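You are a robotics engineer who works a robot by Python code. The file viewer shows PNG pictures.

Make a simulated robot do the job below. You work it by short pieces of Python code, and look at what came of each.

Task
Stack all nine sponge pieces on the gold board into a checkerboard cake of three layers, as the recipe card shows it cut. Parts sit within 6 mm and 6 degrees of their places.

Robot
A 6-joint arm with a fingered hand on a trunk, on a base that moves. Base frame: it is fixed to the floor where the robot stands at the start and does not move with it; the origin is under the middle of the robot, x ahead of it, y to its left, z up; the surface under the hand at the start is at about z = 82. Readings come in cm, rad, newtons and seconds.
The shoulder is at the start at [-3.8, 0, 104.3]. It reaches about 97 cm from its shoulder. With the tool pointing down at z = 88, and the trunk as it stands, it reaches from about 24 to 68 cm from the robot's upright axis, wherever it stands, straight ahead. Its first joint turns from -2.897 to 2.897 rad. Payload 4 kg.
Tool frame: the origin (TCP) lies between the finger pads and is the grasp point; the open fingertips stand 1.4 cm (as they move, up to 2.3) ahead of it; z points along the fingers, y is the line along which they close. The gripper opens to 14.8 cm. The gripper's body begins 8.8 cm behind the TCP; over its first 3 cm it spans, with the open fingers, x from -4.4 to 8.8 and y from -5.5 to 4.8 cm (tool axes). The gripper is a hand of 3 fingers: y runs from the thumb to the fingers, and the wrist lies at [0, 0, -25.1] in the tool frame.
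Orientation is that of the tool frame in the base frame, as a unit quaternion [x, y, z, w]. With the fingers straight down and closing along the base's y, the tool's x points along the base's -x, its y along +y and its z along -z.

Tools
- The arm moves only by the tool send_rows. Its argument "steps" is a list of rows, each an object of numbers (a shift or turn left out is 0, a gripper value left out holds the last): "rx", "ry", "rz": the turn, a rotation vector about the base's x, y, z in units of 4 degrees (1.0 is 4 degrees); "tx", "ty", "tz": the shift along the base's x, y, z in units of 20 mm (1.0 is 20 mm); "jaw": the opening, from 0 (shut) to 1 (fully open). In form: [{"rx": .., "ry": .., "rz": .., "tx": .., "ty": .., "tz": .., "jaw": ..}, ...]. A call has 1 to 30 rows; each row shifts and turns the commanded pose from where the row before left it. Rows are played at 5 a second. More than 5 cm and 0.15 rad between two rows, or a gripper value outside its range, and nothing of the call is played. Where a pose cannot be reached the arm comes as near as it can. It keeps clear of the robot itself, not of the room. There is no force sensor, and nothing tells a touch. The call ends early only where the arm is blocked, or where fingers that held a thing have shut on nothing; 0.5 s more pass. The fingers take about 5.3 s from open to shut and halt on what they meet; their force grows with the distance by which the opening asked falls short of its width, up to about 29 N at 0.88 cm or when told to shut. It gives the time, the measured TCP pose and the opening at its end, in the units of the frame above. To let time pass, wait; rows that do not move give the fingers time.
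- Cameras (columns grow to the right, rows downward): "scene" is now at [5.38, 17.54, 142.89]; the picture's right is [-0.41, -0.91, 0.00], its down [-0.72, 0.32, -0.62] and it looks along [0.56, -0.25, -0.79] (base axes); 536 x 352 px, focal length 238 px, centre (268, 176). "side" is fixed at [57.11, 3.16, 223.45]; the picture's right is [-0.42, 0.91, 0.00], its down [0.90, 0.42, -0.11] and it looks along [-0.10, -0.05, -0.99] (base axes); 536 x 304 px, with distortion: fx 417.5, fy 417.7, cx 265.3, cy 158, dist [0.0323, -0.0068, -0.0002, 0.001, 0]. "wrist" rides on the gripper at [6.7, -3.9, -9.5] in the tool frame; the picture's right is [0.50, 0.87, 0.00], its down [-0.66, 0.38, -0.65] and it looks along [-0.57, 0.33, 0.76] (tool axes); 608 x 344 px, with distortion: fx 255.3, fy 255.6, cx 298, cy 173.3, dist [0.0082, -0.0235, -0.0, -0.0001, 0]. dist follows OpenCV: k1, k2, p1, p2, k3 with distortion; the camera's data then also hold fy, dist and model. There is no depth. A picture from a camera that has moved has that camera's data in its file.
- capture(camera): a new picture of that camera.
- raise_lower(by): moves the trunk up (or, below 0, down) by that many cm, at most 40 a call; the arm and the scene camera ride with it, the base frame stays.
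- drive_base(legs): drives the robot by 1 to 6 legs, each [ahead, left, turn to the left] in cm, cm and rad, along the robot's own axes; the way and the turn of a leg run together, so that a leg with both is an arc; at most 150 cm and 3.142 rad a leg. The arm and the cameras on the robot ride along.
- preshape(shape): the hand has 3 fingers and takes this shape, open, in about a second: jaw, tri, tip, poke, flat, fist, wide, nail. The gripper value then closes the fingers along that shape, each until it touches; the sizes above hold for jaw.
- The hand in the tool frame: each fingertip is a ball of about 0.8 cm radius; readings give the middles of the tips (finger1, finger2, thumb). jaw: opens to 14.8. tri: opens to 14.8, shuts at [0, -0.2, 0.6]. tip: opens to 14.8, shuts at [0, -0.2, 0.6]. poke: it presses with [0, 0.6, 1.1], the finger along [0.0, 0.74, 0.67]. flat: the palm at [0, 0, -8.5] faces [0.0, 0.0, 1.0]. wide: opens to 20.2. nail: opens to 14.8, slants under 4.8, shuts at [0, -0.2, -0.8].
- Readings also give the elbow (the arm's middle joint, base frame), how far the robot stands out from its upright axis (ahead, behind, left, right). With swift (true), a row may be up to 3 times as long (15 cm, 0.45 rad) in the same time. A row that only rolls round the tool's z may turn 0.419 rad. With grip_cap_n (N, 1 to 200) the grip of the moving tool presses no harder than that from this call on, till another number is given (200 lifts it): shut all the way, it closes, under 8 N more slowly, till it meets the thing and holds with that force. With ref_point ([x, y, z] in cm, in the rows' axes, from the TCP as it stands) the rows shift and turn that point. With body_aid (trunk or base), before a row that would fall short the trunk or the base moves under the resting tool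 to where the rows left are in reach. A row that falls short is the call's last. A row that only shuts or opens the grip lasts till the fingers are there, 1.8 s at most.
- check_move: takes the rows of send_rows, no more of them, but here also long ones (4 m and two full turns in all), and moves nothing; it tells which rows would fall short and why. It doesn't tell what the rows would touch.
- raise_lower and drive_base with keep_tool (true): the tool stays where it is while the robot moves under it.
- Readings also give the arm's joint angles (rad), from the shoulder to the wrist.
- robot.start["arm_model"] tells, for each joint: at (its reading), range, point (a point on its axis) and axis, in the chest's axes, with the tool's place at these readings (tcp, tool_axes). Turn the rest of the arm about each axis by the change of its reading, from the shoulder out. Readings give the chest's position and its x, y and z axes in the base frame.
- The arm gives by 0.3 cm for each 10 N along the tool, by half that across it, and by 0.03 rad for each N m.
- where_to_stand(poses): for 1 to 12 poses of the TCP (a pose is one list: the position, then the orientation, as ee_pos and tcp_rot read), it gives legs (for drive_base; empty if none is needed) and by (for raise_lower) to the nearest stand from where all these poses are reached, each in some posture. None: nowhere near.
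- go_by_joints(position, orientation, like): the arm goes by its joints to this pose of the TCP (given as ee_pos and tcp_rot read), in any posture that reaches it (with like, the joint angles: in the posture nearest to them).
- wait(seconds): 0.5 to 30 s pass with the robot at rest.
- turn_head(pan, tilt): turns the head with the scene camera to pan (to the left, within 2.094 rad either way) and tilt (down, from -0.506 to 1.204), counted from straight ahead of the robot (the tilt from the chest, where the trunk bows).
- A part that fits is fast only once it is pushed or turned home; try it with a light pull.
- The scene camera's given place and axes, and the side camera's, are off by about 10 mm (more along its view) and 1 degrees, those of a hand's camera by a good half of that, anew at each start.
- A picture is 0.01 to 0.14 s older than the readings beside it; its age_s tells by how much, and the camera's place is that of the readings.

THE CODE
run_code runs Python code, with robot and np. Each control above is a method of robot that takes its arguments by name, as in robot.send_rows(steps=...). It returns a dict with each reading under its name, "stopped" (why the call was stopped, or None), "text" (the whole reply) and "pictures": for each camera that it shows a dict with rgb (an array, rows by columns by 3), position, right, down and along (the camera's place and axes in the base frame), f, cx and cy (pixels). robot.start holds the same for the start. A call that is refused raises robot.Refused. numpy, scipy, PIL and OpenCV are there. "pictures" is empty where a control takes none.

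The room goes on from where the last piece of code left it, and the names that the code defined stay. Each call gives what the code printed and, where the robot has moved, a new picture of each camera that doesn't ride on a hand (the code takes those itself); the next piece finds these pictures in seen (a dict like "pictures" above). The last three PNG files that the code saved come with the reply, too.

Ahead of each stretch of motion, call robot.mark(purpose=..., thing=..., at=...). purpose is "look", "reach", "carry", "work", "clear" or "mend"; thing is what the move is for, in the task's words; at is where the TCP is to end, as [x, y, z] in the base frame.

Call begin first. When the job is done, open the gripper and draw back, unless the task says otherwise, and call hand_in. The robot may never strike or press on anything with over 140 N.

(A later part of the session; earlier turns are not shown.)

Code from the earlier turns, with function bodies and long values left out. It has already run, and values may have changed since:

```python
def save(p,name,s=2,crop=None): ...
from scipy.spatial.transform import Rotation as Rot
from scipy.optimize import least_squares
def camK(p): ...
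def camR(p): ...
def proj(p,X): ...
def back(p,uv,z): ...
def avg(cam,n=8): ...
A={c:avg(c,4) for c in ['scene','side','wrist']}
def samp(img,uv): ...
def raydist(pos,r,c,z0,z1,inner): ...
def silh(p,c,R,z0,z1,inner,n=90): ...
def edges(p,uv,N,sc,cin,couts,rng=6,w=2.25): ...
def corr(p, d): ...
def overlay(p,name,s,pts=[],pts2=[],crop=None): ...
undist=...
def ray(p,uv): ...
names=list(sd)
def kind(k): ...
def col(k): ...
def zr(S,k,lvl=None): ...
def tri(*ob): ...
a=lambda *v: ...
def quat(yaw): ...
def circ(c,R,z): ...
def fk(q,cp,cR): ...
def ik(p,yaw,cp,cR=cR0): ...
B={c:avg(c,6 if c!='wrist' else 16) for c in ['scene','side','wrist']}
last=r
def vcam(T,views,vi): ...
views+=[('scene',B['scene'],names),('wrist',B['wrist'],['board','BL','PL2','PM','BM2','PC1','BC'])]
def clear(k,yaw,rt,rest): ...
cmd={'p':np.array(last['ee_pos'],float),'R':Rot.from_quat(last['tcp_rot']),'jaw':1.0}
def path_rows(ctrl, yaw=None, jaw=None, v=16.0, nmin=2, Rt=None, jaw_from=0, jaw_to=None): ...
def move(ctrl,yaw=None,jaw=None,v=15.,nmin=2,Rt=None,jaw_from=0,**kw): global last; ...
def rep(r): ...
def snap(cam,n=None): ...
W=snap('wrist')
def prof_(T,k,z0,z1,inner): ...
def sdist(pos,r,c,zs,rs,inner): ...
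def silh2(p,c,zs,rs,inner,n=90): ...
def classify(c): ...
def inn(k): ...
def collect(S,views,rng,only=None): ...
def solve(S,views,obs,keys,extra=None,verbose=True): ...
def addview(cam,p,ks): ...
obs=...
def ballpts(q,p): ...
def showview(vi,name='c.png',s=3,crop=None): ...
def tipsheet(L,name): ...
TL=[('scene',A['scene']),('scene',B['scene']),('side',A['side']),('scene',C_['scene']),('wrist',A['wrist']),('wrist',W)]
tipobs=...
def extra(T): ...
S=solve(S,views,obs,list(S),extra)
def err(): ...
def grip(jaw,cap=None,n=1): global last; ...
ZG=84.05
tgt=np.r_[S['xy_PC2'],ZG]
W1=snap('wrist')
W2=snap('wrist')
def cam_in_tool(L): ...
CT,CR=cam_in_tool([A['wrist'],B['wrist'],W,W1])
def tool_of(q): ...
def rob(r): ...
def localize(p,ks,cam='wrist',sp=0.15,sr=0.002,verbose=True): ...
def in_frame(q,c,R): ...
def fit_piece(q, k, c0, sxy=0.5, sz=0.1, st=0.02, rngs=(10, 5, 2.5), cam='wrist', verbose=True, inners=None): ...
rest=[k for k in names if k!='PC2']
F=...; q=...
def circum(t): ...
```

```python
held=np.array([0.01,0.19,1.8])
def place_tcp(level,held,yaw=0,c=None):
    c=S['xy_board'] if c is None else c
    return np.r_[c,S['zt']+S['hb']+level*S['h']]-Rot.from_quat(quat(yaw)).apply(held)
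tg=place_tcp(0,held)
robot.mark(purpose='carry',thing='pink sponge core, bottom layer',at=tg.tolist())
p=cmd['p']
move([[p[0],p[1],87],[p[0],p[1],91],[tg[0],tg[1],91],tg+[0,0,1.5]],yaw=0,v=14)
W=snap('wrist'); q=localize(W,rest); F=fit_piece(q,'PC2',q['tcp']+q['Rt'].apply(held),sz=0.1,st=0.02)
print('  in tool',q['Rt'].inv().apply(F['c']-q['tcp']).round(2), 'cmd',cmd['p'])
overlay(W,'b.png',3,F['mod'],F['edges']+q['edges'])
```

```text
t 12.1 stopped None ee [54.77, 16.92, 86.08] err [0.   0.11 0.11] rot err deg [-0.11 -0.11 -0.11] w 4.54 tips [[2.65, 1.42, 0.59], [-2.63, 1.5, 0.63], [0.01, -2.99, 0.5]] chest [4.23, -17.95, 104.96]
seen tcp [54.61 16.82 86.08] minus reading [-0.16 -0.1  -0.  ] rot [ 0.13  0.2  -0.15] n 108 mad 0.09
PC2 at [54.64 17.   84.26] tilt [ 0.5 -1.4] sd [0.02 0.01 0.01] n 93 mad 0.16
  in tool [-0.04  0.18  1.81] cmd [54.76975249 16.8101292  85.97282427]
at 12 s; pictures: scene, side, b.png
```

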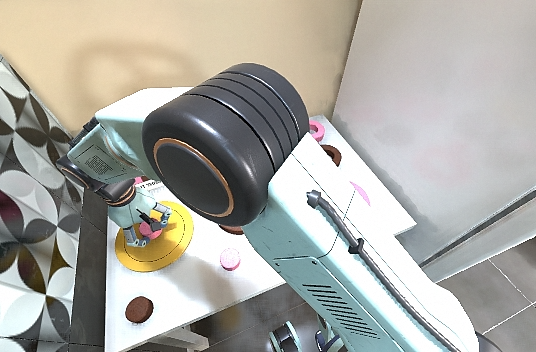

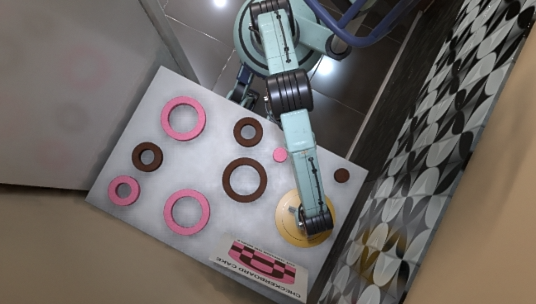

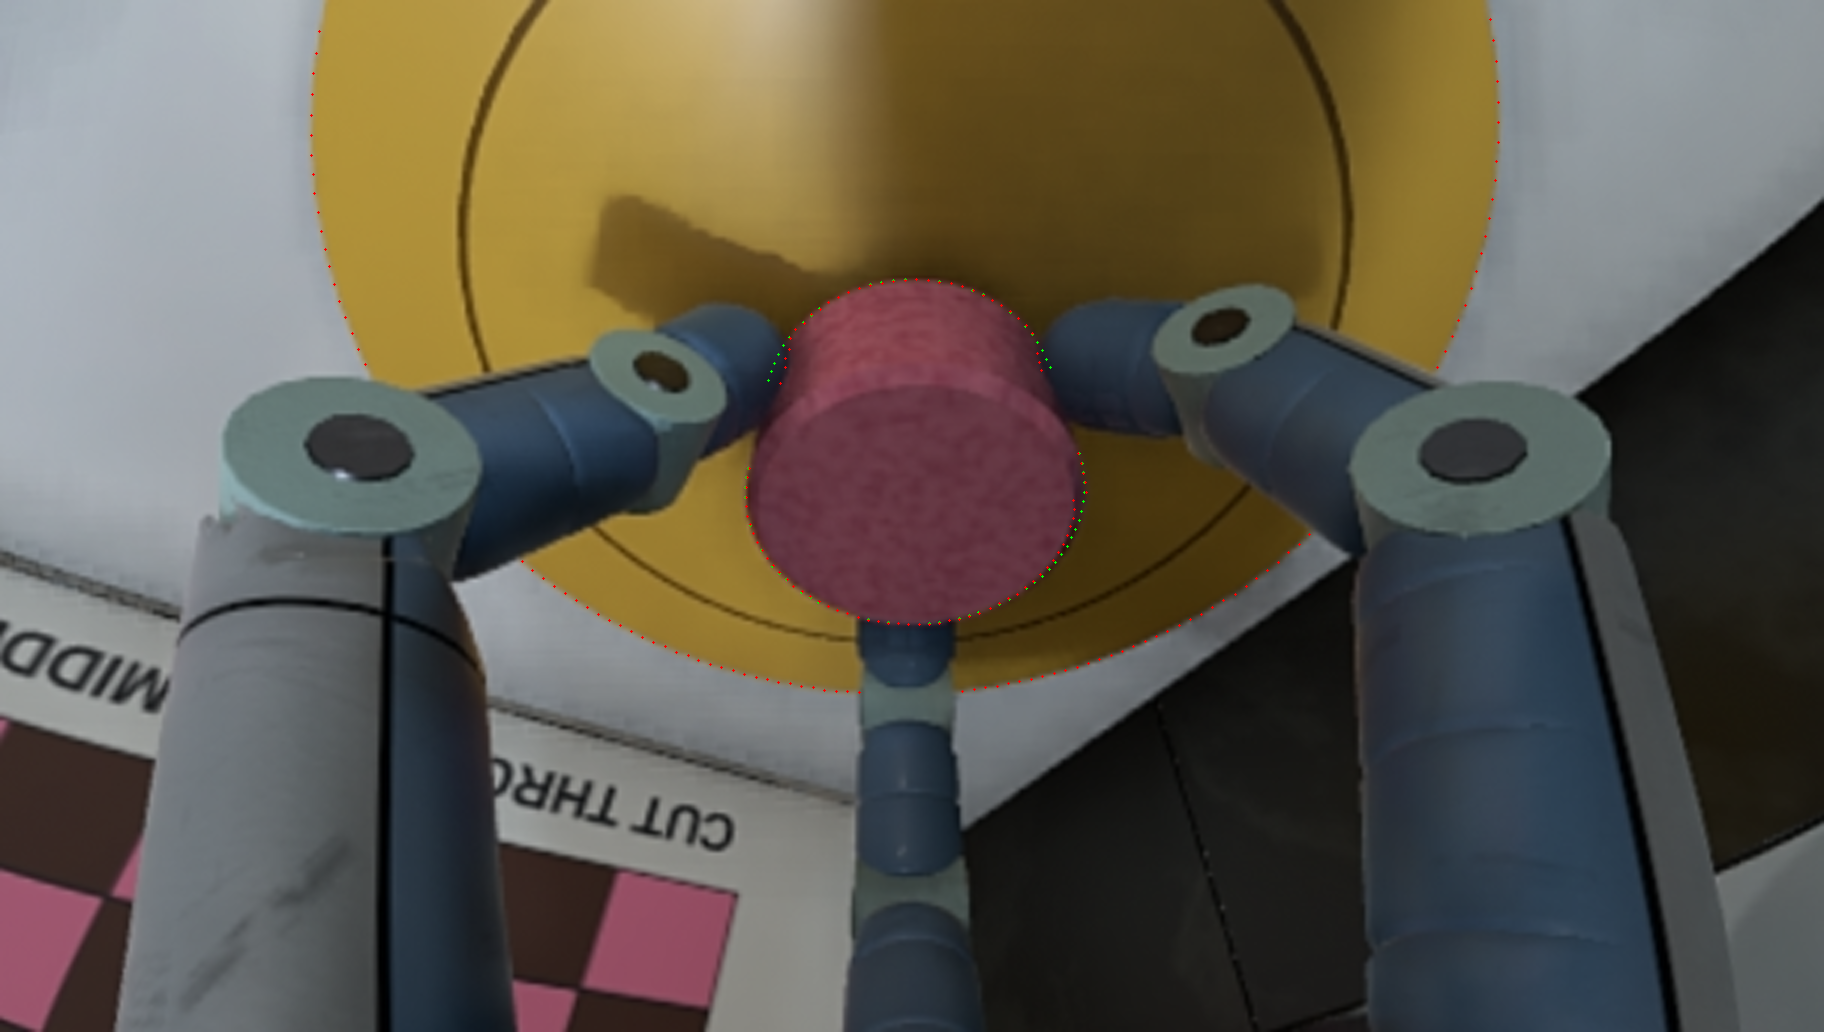

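```python
move([cmd['p']+[0.13,0,-1.62]],v=3,nmin=4)
W=snap('wrist'); q=localize(W,rest); F=fit_piece(q,'PC2',q['tcp']+q['Rt'].apply(held),sz=0.1,st=0.005)
print('  in tool',q['Rt'].inv().apply(F['c']-q['tcp']).round(2), 'cmd',cmd['p'])
overlay(W,'b.png',2,F['mod'],F['edges']+q['edges'])
```

```text
t 13.2 stopped None ee [54.86, 16.83, 84.57] err [-0.04  0.02  0.22] rot err deg [-0.11 -0.11 -0.11] w 4.61 tips [[2.65, 1.42, 0.59], [-2.61, 1.53, 0.57], [0.02, -2.84, 0.49]] chest [4.2, -17.98, 104.97]
seen tcp [54.73 16.77 84.54] minus reading [-0.13 -0.06 -0.03] rot [ 0.19  0.11 -0.01] n 109 mad 0.07
PC2 at [54.73 16.95 82.83] tilt [ 0.1 -0.2] sd [0.01 0.01 0.01] n 92 mad 0.17
  in tool [0.   0.19 1.71] cmd [54.89975249 16.8101292  84.35282427]
at 13 s; pictures: scene, side, b.png
```

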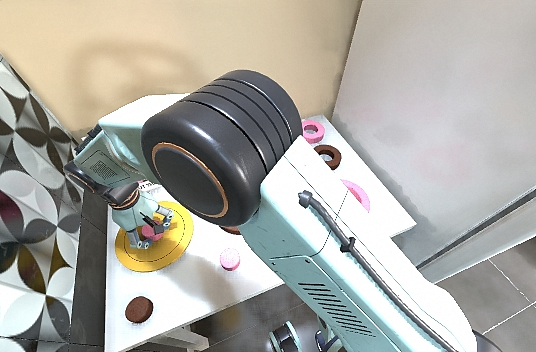

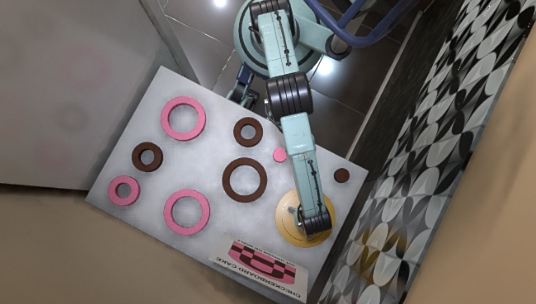

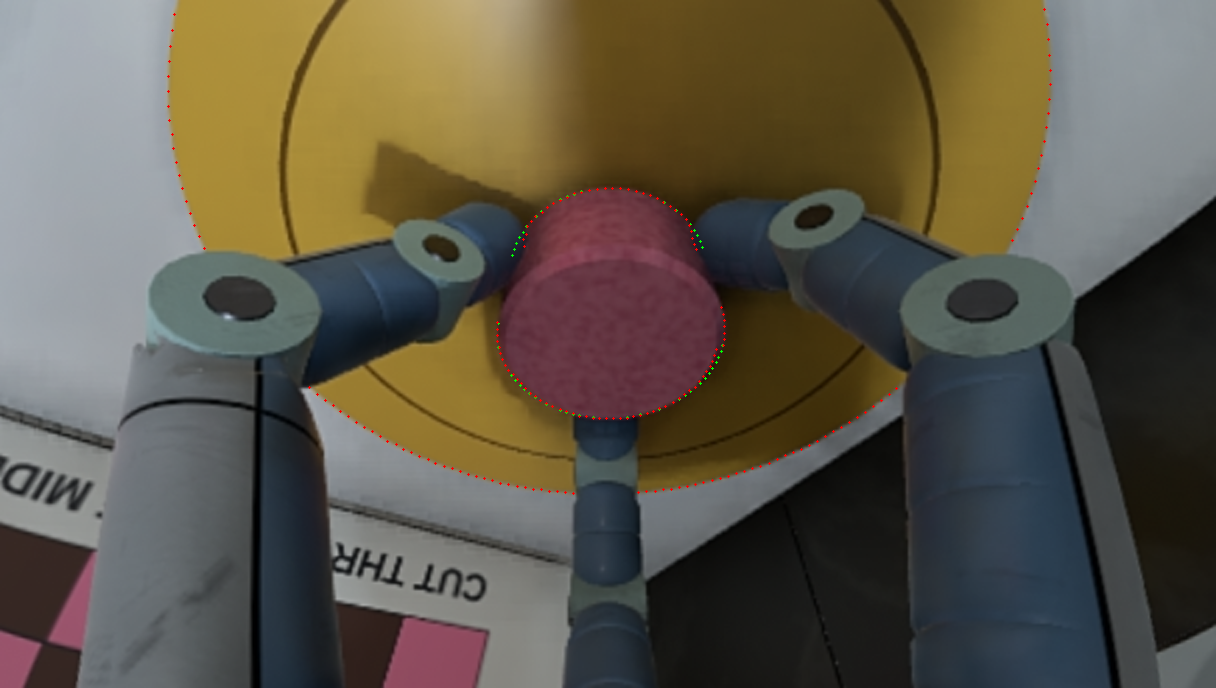

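```python
robot.mark(purpose='clear',thing='pink sponge core, bottom layer',at=cmd['p'].tolist())
grip(6.6/14.8)
W=snap('wrist'); q=localize(W,rest); F=fit_piece(q,'PC2',np.r_[S['xy_board'],82.75],sz=0.1,st=0.003)
placed={'PC2':F['c']}; Wc0=W
overlay(W,'a.png',2,F['mod'],F['edges']+q['edges'])
k='BM1'; x,y=S['xy_'+k]; p=cmd['p']
robot.mark(purpose='reach',thing='brown middle sponge ring for the bottom layer',at=[float(x),float(y),ZG])
move([[p[0],p[1],88],[p[0],p[1],92],[x,y,92],[x,y,87.5]],yaw=25,jaw=12.6/14.8,v=14)
W=snap('wrist'); q=localize(W,rest); print(cmd['p'])
overlay(W,'b.png',2,[],q['edges'])
```

```text
t 14.4 stopped None ee [54.88, 16.81, 84.28] err [-0.02 -0.   -0.07] rot err deg [-0.11 -0.11 -0.11] w 6.66 tips [[3.51, 2.07, 0.57], [-3.47, 2.07, 0.62], [-0.01, -3.98, 0.67]] chest [4.23, -17.96, 104.96]
seen tcp [54.73 16.77 84.35] minus reading [-0.15 -0.04  0.07] rot [ 0.11  0.19 -0.07] n 115 mad 0.08
PC2 at [54.73 16.96 82.84] tilt [-0.  -0.1] sd [0.01 0.01 0.01] n 94 mad 0.16
t 17.9 stopped None ee [37.32, -11.93, 87.4] err [-0.    0.18 -0.1 ] rot err deg [-0.09 -0.14  0.07] w 12.38 tips [[6.15, 3.6, 0.52], [-6.18, 3.52, 0.65], [-0.02, -7.06, 0.61]] chest [4.22, -17.96, 104.96]
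seen tcp [ 37.29 -12.05  87.45] minus reading [-0.03 -0.12  0.05] rot [0.17 0.19 0.04] n 523 mad 0.15
[ 37.32340803 -12.1117701   87.5       ]
at 18 s; pictures: scene, side, a.png, b.png
```

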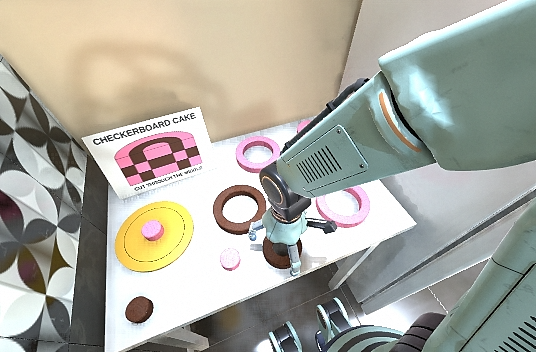

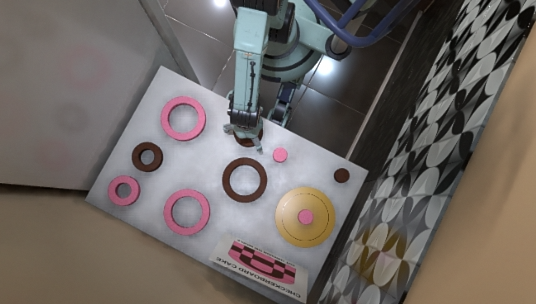

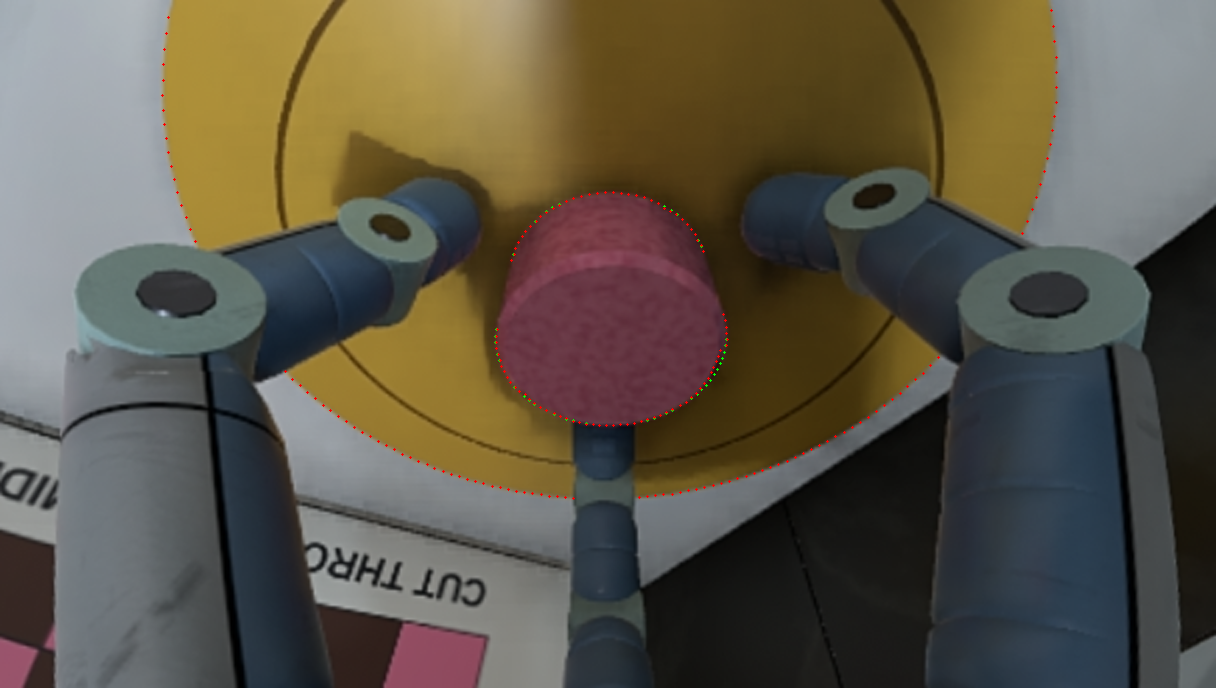

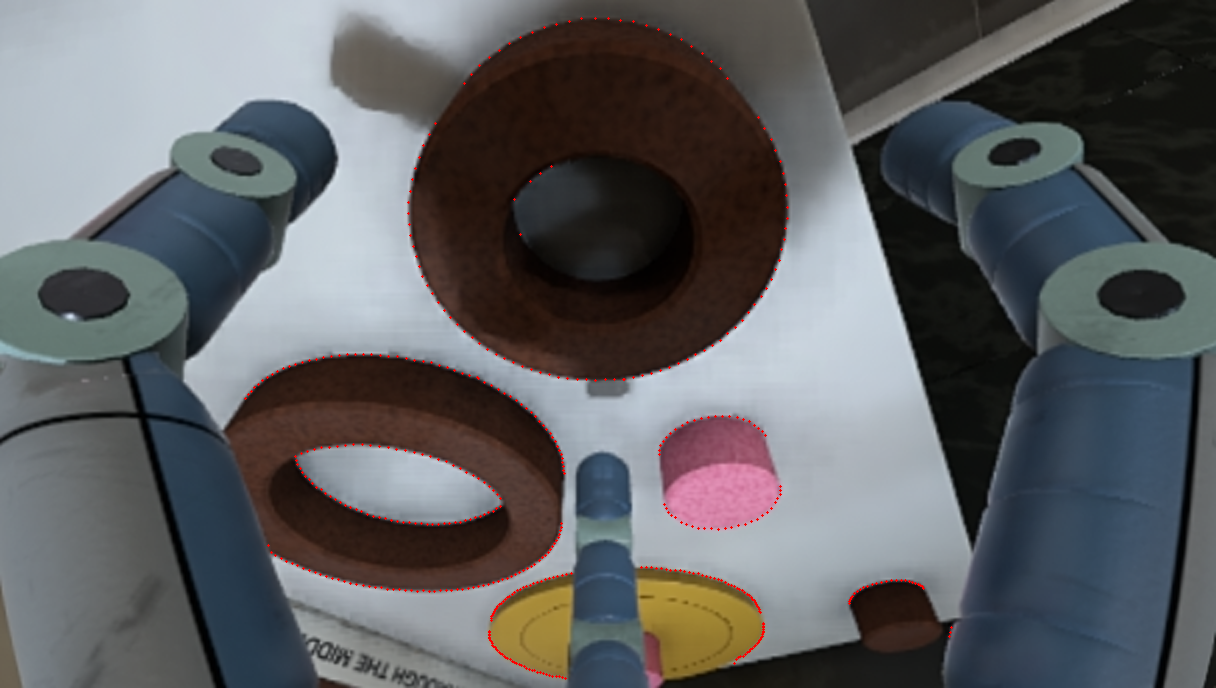

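```python
Wh=W
move([np.r_[S['xy_BM1'],ZG]+[0.04,-0.04,0]],v=5)
W3=snap('wrist')
grip(0,6)
W4=snap('wrist')
def prof_(T,k,z0,z1,inner):
    if k=='board': R=T['RoB']; return np.array([z0,z1]),np.array([R,R])
    if inner:
        R=T['Ri'+kind(k)]; c=T['ci']; return np.array([z0,z0+c,z1-c,z1]),np.array([R+c,R,R,R+c])
    R=T['Ro'+kind(k)]; return np.array([z0,z0+T['cb'],z1-T['ct'],z1]),np.array([R-T['cb'],R,R,R-T['ct']])
S.update(ci=0.18,ct=0.18,cb=0.18,h=2.7)
addview('wrist',W1,['PC2','PL1','BM1','BL','PL2']); addview('wrist',Wh,['BM1','BL','PC1','board','BC']); addview('wrist',W3,['BM1','BL','PC1','board','BC']); addview('wrist',Wc0,['board'])
for it,rng in enumerate([5,2]):
    obs=collect(S,views,rng); S=solve(S,views,obs,list(S),extra,verbose=it==1)
showview(8,'a.png'); save(np.clip(255*(W4['rgbf']/255)**0.6,0,255).astype(np.uint8),'b.png',3)
```

```text
t 19.0 stopped None ee [37.3, -12.05, 84.05] err [-0.06  0.1   0.  ] rot err deg [-0.11 -0.02 -0.04] w 12.38 tips [[6.15, 3.6, 0.52], [-6.18, 3.52, 0.65], [-0.02, -7.06, 0.61]] chest [4.23, -17.96, 104.96]
t 21.1 stopped None ee [37.3, -12.04, 84.08] err [-0.06  0.11  0.03] rot err deg [-0.11 -0.02 -0.04] w 9.38 tips [[4.64, 2.59, 0.58], [-4.74, 2.7, 0.54], [-0.01, -5.8, 0.63]] chest [4.22, -17.95, 104.96]
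zt 82.019 +- 0.077
h 2.795 +- 0.012
hb 0.719 +- 0.019
RoL 7.485 +- 0.01
RiL 5.087 +- 0.009
RoM 4.973 +- 0.008
RiM 2.56 +- 0.008
RoC 2.451 +- 0.005
RoB 10.011 +- 0.015
cam_scene [-1.19  -0.439  1.352 -0.004 -0.004 -0.003] +- [0.107 0.098 0.117 0.003 0.003 0.003]
cam_side [-0.649 -0.066  1.104  0.001  0.007 -0.003] +- [0.32  0.356 0.17  0.003 0.002 0.001]
cam_wrist [-0.3    0.354  0.496 -0.01   0.008  0.   ] +- [0.038 0.044 0.073 0.001 0.001 0.001]
b_scene -0.072 +- 0.02
b_side -0.043 +- 0.025
b_wrist -0.086 +- 0.039
xy_PL1 [ 42.446 -33.813] +- [0.056 0.049]
xy_BM1 [ 37.288 -12.115] +- [0.046 0.039]
xy_PC1 [39.782  0.833] +- [0.048 0.041]
xy_PC2 [ 47.912 -18.979] +- [0.048 0.04 ]
xy_BM2 [ 59.246 -38.853] +- [0.065 0.06 ]
xy_PM [ 72.362 -40.661] +- [0.075 0.07 ]
xy_PL2 [ 69.847 -18.888] +- [0.06  0.054]
xy_BL [52.374 -6.224] +- [0.049 0.04 ]
xy_BC [37.268 22.314] +- [0.062 0.054]
xy_board [54.829 17.055] +- [0.061 0.05 ]
v_0 [-0.028  0.02  -0.007  0.     0.    -0.   ] +- 
v_2 [-0.036  0.062 -0.015 -0.002 -0.001 -0.   ] +- 
v_3 [ 0.003 -0.029  0.017 -0.001 -0.001 -0.   ] +- 
v_4 [ 0.027 -0.032 -0.007 -0.    -0.002  0.   ] +- 
ct 0.193 +- 0.01
cb 0.195 +- 0.009
v_5 [ 0.046  0.021  0.06  -0.     0.001 -0.001] +- 
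ci 0.2 +- 0.013
v_6 [ 0.032 -0.046 -0.089 -0.001  0.001  0.001] +- 
v_7 [-0.058 -0.028  0.023  0.001  0.001  0.   ] +- 
v_8 [-0.031  0.008 -0.011  0.002  0.    -0.001] +- 
v_9 [-0.014 -0.077 -0.013  0.002  0.     0.001] +- 
0 scene 609 mad px 0.132
1 side 727 mad px 0.135
2 wrist 472 mad px 0.1
3 scene 636 mad px 0.124
4 wrist 626 mad px 0.115
5 wrist 453 mad px 0.123
6 wrist 295 mad px 0.134
7 wrist 515 mad px 0.112
8 wrist 398 mad px 0.118
9 wrist 108 mad px 0.081
at 21 s; pictures: scene, side, a.png, b.png
```

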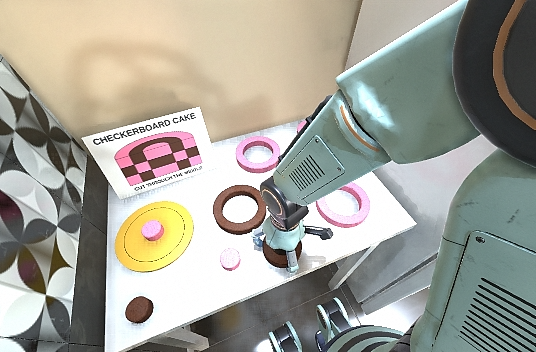

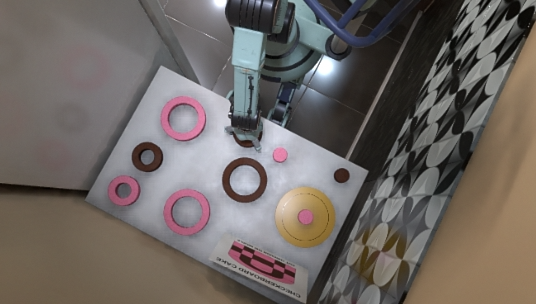

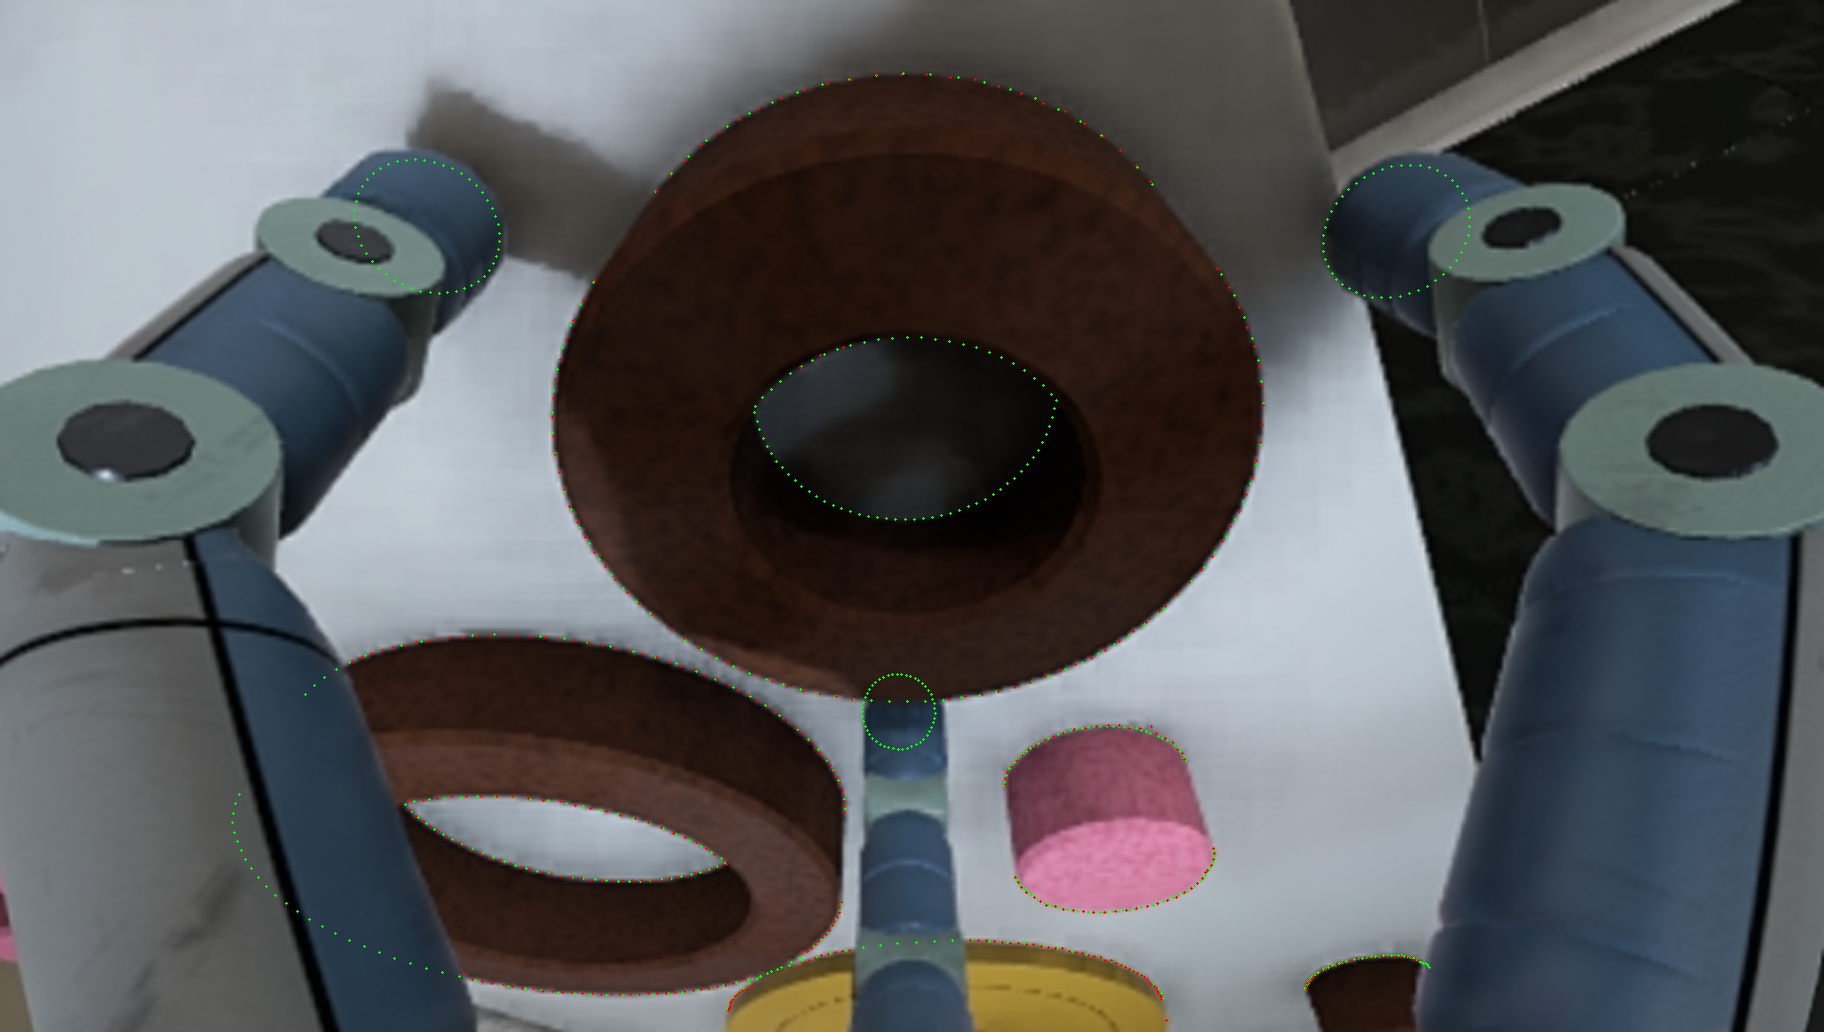

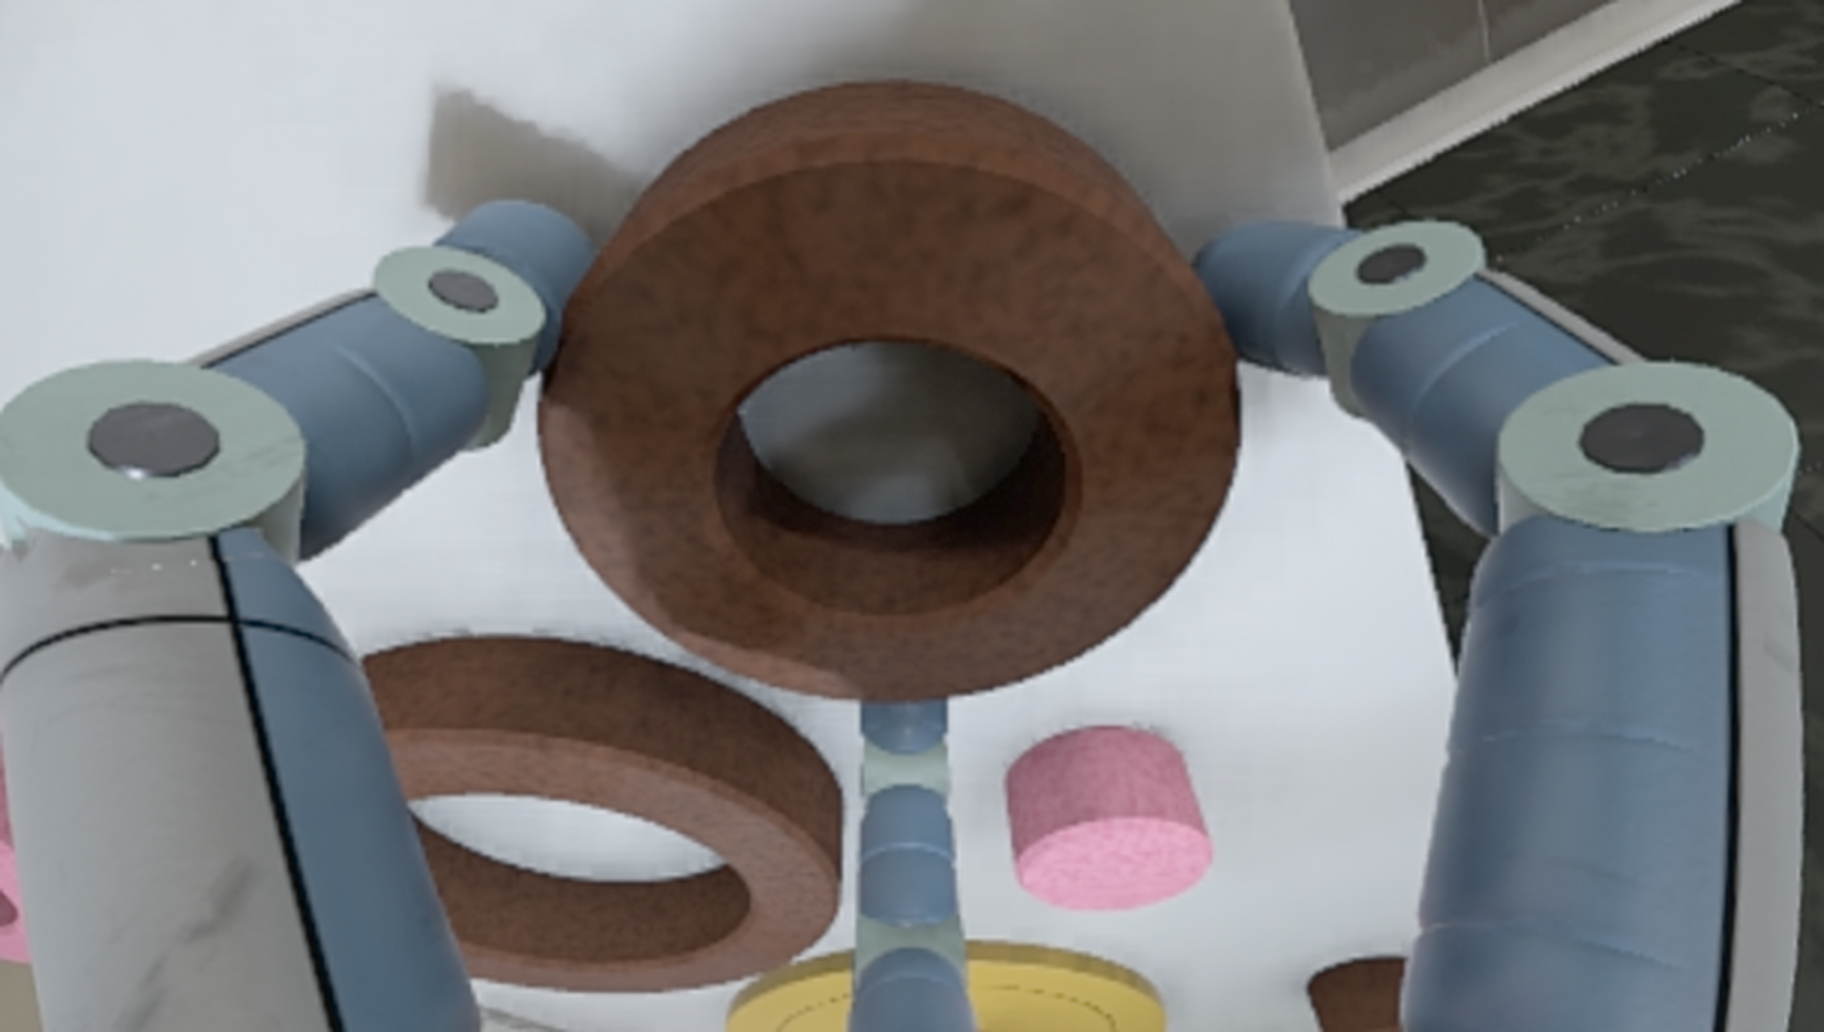

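```python
CT,CR=cam_in_tool([v[1] for v in views if v[0]=='wrist']+[W2,W4]); print(CT)
q=localize(Wc0,['board']); F=fit_piece(q,'PC2',np.r_[S['xy_board'],82.75],sz=0.1,st=0.003); placed['PC2']=F['c']
rest.remove('BM1')
def classify(c):
    c=np.asarray(c,float); R,G,B=c[...,0],c[...,1],c[...,2]
    out=np.zeros(R.shape,int); mx=c.max(-1); mn=c.min(-1)
    out[(mx>50)&(R-B<0.24*mx)&(B-R<0.17*mx)&(G-R<0.09*mx)&(G-B<0.12*mx)&(R-G<0.16*mx)&(2*G-R-B<0.08*mx)]=4
    out[(R-G>0.10*R)&(B>G+0.03*R)&(R>30)]=1
    out[(R>1.3*G)&(B<=G+0.03*R)&(R<200)&(G-B<0.9*(R-G)+2)]=2
    out[(R>G*0.97)&(G-B>0.16*R)&(G-B>1.0*(R-G))&(R>30)]=3
    return out
def measure_held(k,W,guess,ks=None,name='b.png',st=0.02,sz=0.1):
    q=localize(W,ks or rest); F=fit_piece(q,k,q['tcp']+q['Rt'].apply(guess),sz=sz,st=st)
    h=q['Rt'].inv().apply(F['c']-q['tcp']); print('  in tool',h.round(2),'tips circle',circum(W['tips']),'cmd',cmd['p'].round(2))
    g=dict(W); g['rgb']=np.clip(255*(W['rgbf']/255)**0.7,0,255).astype(np.uint8)
    overlay(g,name,2,F['mod'],F['edges']+q['edges']); return q,F,h
q,F,held=measure_held('BM1',W4,[0,-0.2,2.0],name='a.png')
tg=place_tcp(0,held,c=placed['PC2'][:2])+[0.1,0,0]
robot.mark(purpose='carry',thing='brown middle sponge ring, bottom layer',at=tg.tolist())
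p=cmd['p']
move([[p[0],p[1],88],[p[0],p[1],92],[tg[0],tg[1],92.5],tg+[0,0,3.6]],yaw=0,v=13)
W=snap('wrist'); q,F,held=measure_held('BM1',W,held)
def top_fit(q,k,c0):
    return fit_piece(q,k,np.array(c0),sz=0.02,st=0.001,rngs=(4,2.5))
G=top_fit(q,'PC2',placed['PC2']); overlay(W,'c.png',4,G['mod'],G['edges'],(180,20,430,250))
```

```text
[ 6.17083502 -3.85531094 -9.24851963]
seen tcp [54.84 16.85 84.34] minus reading [-0.04  0.04  0.06] rot [ 0.05  0.18 -0.06] n 114 mad 0.08
PC2 at [54.8  17.01 82.82] tilt [-0.  -0.1] sd [0.01 0.01 0.01] n 95 mad 0.13
seen tcp [ 37.35 -12.05  84.04] minus reading [ 0.05 -0.01 -0.04] rot [-0.03 -0.01  0.05] n 300 mad 0.13
BM1 at [ 37.51 -12.19  82.03] tilt [ 0.  -0.2] sd [0.   0.   0.01] n 215 mad 0.12
  in tool [-0.08 -0.19  2.01] tips circle (array([-0.08, -0.28]), np.float64(5.53)) cmd [ 37.36 -12.15  84.05]
t 24.9 stopped None ee [54.72, 17.2, 88.19] err [-0.09  0.   -0.16] rot err deg [0.23 0.11 0.  ] w 9.37 tips [[4.64, 2.59, 0.58], [-4.74, 2.7, 0.54], [-0.01, -5.8, 0.63]] chest [4.23, -17.95, 104.96]
seen tcp [54.75 17.25 88.3 ] minus reading [0.03 0.05 0.11] rot [-0.16  0.05 -0.02] n 48 mad 0.08
BM1 at [54.82 17.06 86.3 ] tilt [0.4 0.2] sd [0.   0.   0.01] n 219 mad 0.13
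  in tool [-0.08 -0.19  2.  ] tips circle (array([-0.08, -0.28]), np.float64(5.53)) cmd [54.81 17.2  88.35]
PC2 at [54.8  17.   82.82] tilt [-0. -0.] sd [0.02 0.04 0.02] n 19 mad 0.14
at 25 s; pictures: scene, side, a.png, b.png, c.png
```

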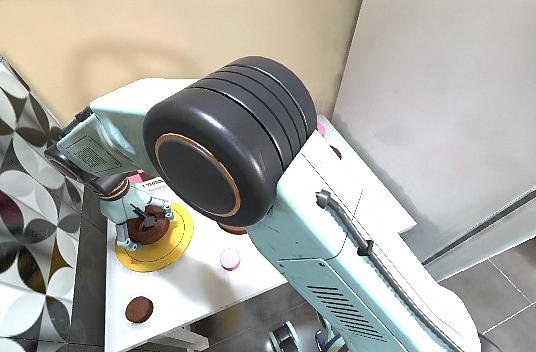

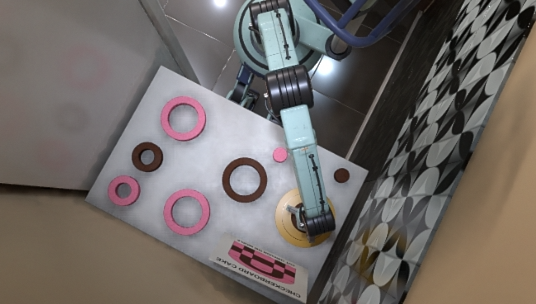

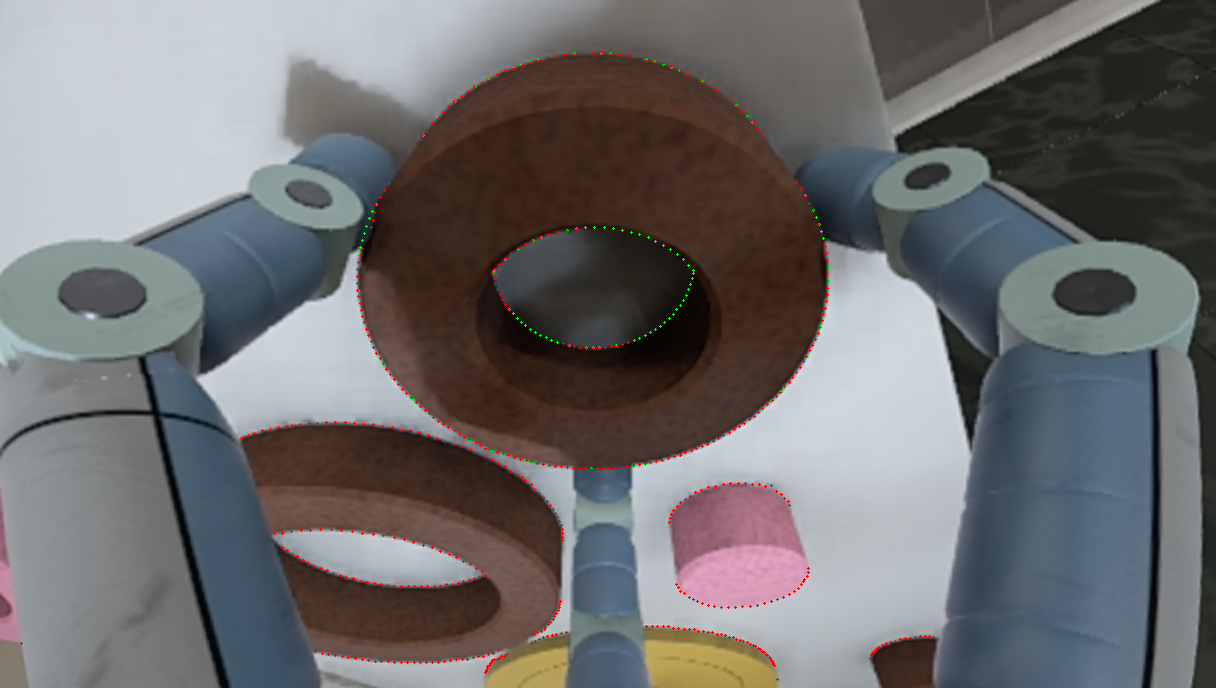

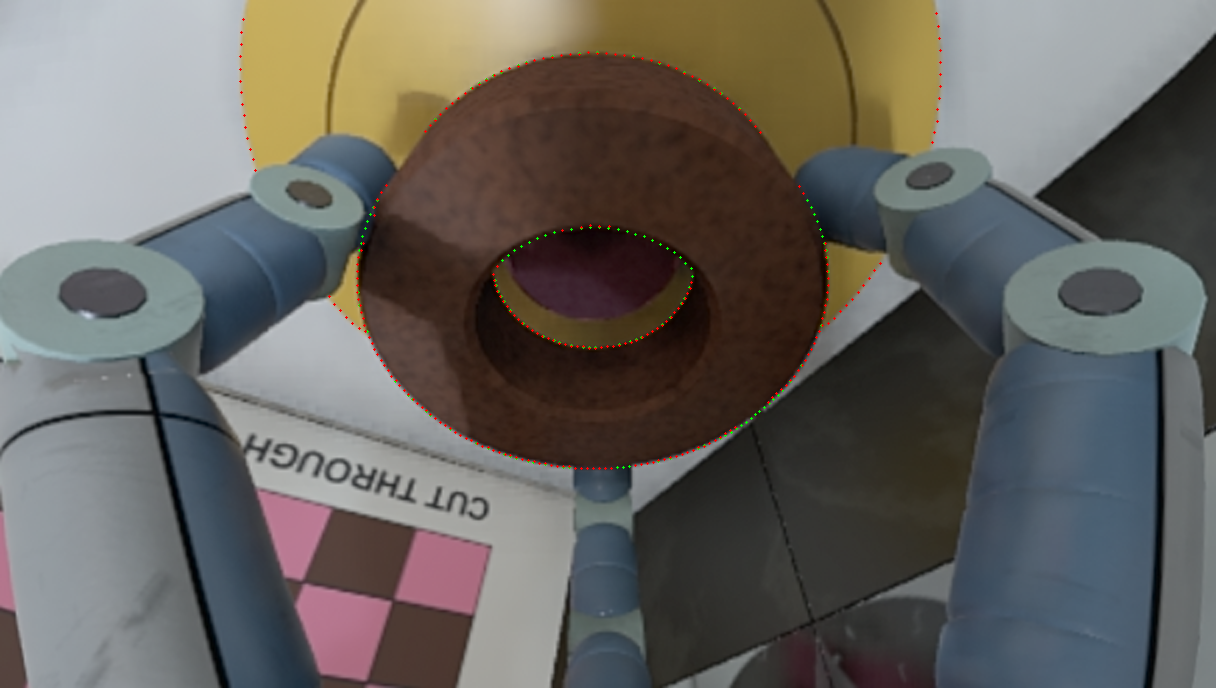

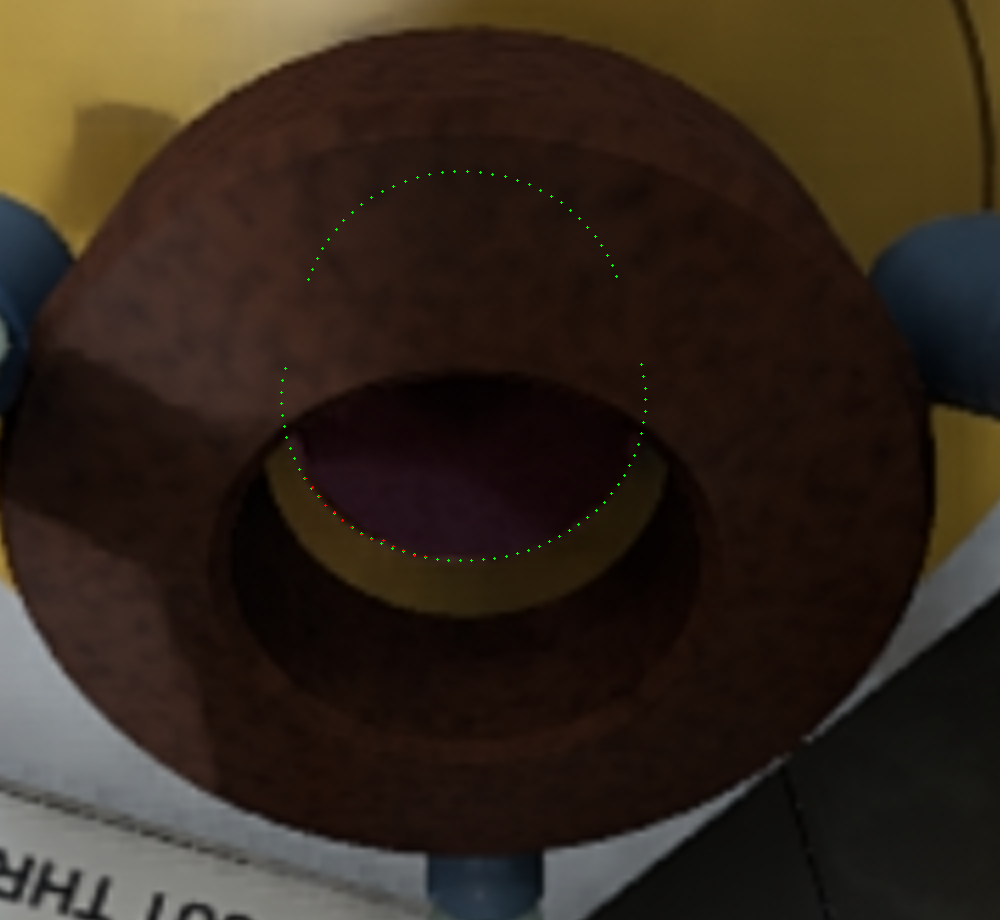

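```python
p=cmd['p']
move([p+[-0.01,-0.04,-0.5],p+[-0.01,-0.04,-3.46]],v=2.5)
W=snap('wrist'); q,F,h2=measure_held('BM1',W,held)
```

```text
t 26.6 stopped None ee [54.76, 17.33, 84.89] err [-0.04  0.17  0.  ] rot err deg [0.23 0.11 0.  ] w 9.37 tips [[4.64, 2.59, 0.58], [-4.74, 2.7, 0.54], [-0.01, -5.8, 0.63]] chest [4.23, -17.95, 104.96]
seen tcp [54.8  17.29 84.86] minus reading [ 0.04 -0.04 -0.03] rot [-0.1   0.09 -0.04] n 115 mad 0.09
BM1 at [54.86 17.1  82.88] tilt [0.4 0.5] sd [0. 0. 0.] n 197 mad 0.11
  in tool [-0.07 -0.19  1.99] tips circle (array([-0.08, -0.28]), np.float64(5.53)) cmd [54.8  17.16 84.89]
at 27 s; pictures: scene, side, b.png
```

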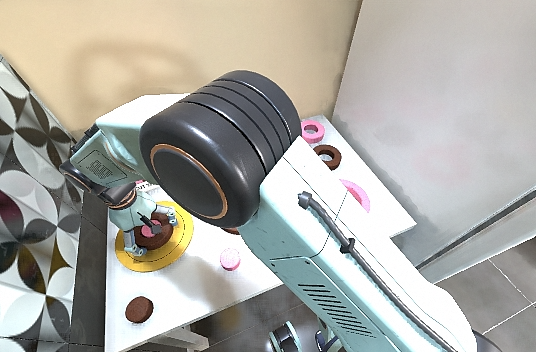

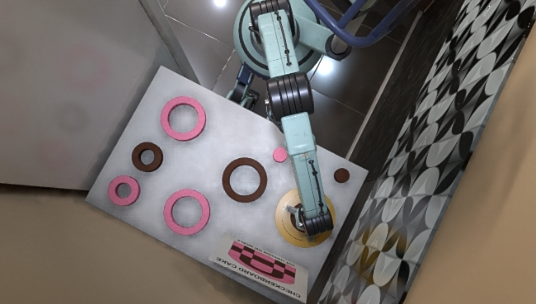

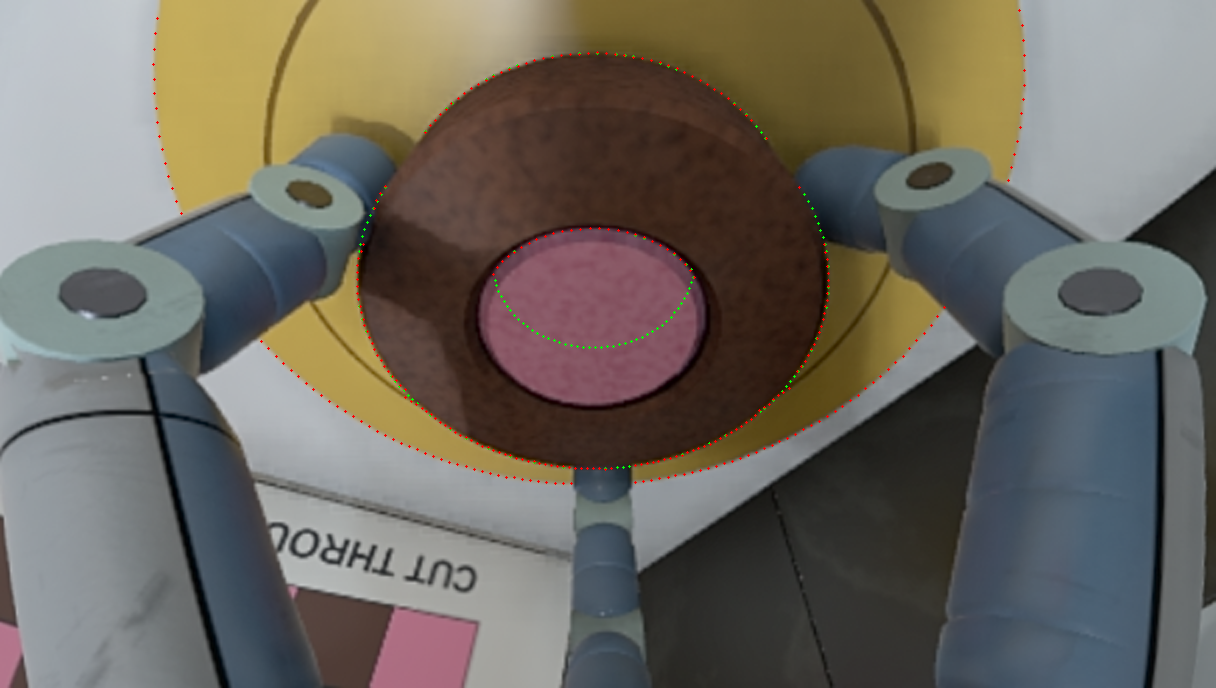

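```python
robot.mark(purpose='clear',thing='brown middle sponge ring, bottom layer',at=cmd['p'].tolist())
grip(11.6/14.8)
W=snap('wrist'); q=localize(W,rest); F=fit_piece(q,'BM1',np.r_[S['xy_board'],82.8],sz=0.1,st=0.003,inners=[0]); placed['BM1']=F['c']
overlay(W,'a.png',2,F['mod'],F['edges']+q['edges'])
k='PL1'; x,y=S['xy_'+k]; p=cmd['p']
robot.mark(purpose='reach',thing='large pink sponge ring for the bottom layer',at=[float(x),float(y),ZG])
move([[p[0],p[1],88.5],[p[0],p[1],93],[x,y,93],[x,y,88]],yaw=0,jaw=1.0,v=16)
last=robot.preshape(shape='wide'); rep(last)
W=snap('wrist'); q=localize(W,rest); print(cmd['p'])
overlay(W,'b.png',2,[],q['edges'])
```

```text
t 27.9 stopped None ee [54.76, 17.33, 84.89] err [-0.04  0.17  0.  ] rot err deg [0.23 0.   0.  ] w 11.51 tips [[5.68, 3.28, 0.57], [-5.69, 3.27, 0.67], [0.0, -6.58, 0.52]] chest [4.23, -17.96, 104.96]
seen tcp [54.79 17.29 84.86] minus reading [ 0.03 -0.04 -0.03] rot [-0.09  0.16 -0.03] n 113 mad 0.09
BM1 at [54.86 17.1  82.82] tilt [0.1 0. ] sd [0.   0.   0.01] n 169 mad 0.12
t 32.1 stopped None ee [42.24, -33.74, 87.82] err [-0.21  0.07 -0.18] rot err deg [0.23 0.11 0.  ] w 14.8 tips [[7.07, 4.12, 0.64], [-7.07, 4.07, 0.62], [0.06, -8.27, 0.55]] chest [4.23, -17.96, 104.96]
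t 33.0 stopped None ee [42.25, -33.74, 87.86] err [-0.2   0.07 -0.14] rot err deg [0.23 0.   0.  ] w 20.09 tips [[9.35, 5.41, -1.12], [-9.46, 5.54, -1.27], [0.07, -10.91, -1.27]] chest [4.23, -17.96, 104.96]
seen tcp [ 42.38 -33.76  87.93] minus reading [ 0.13 -0.02  0.07] rot [-0.1   0.07 -0.06] n 626 mad 0.12
[ 42.44562162 -33.81302653  88.        ]
at 33 s; pictures: scene, side, a.png, b.png
```

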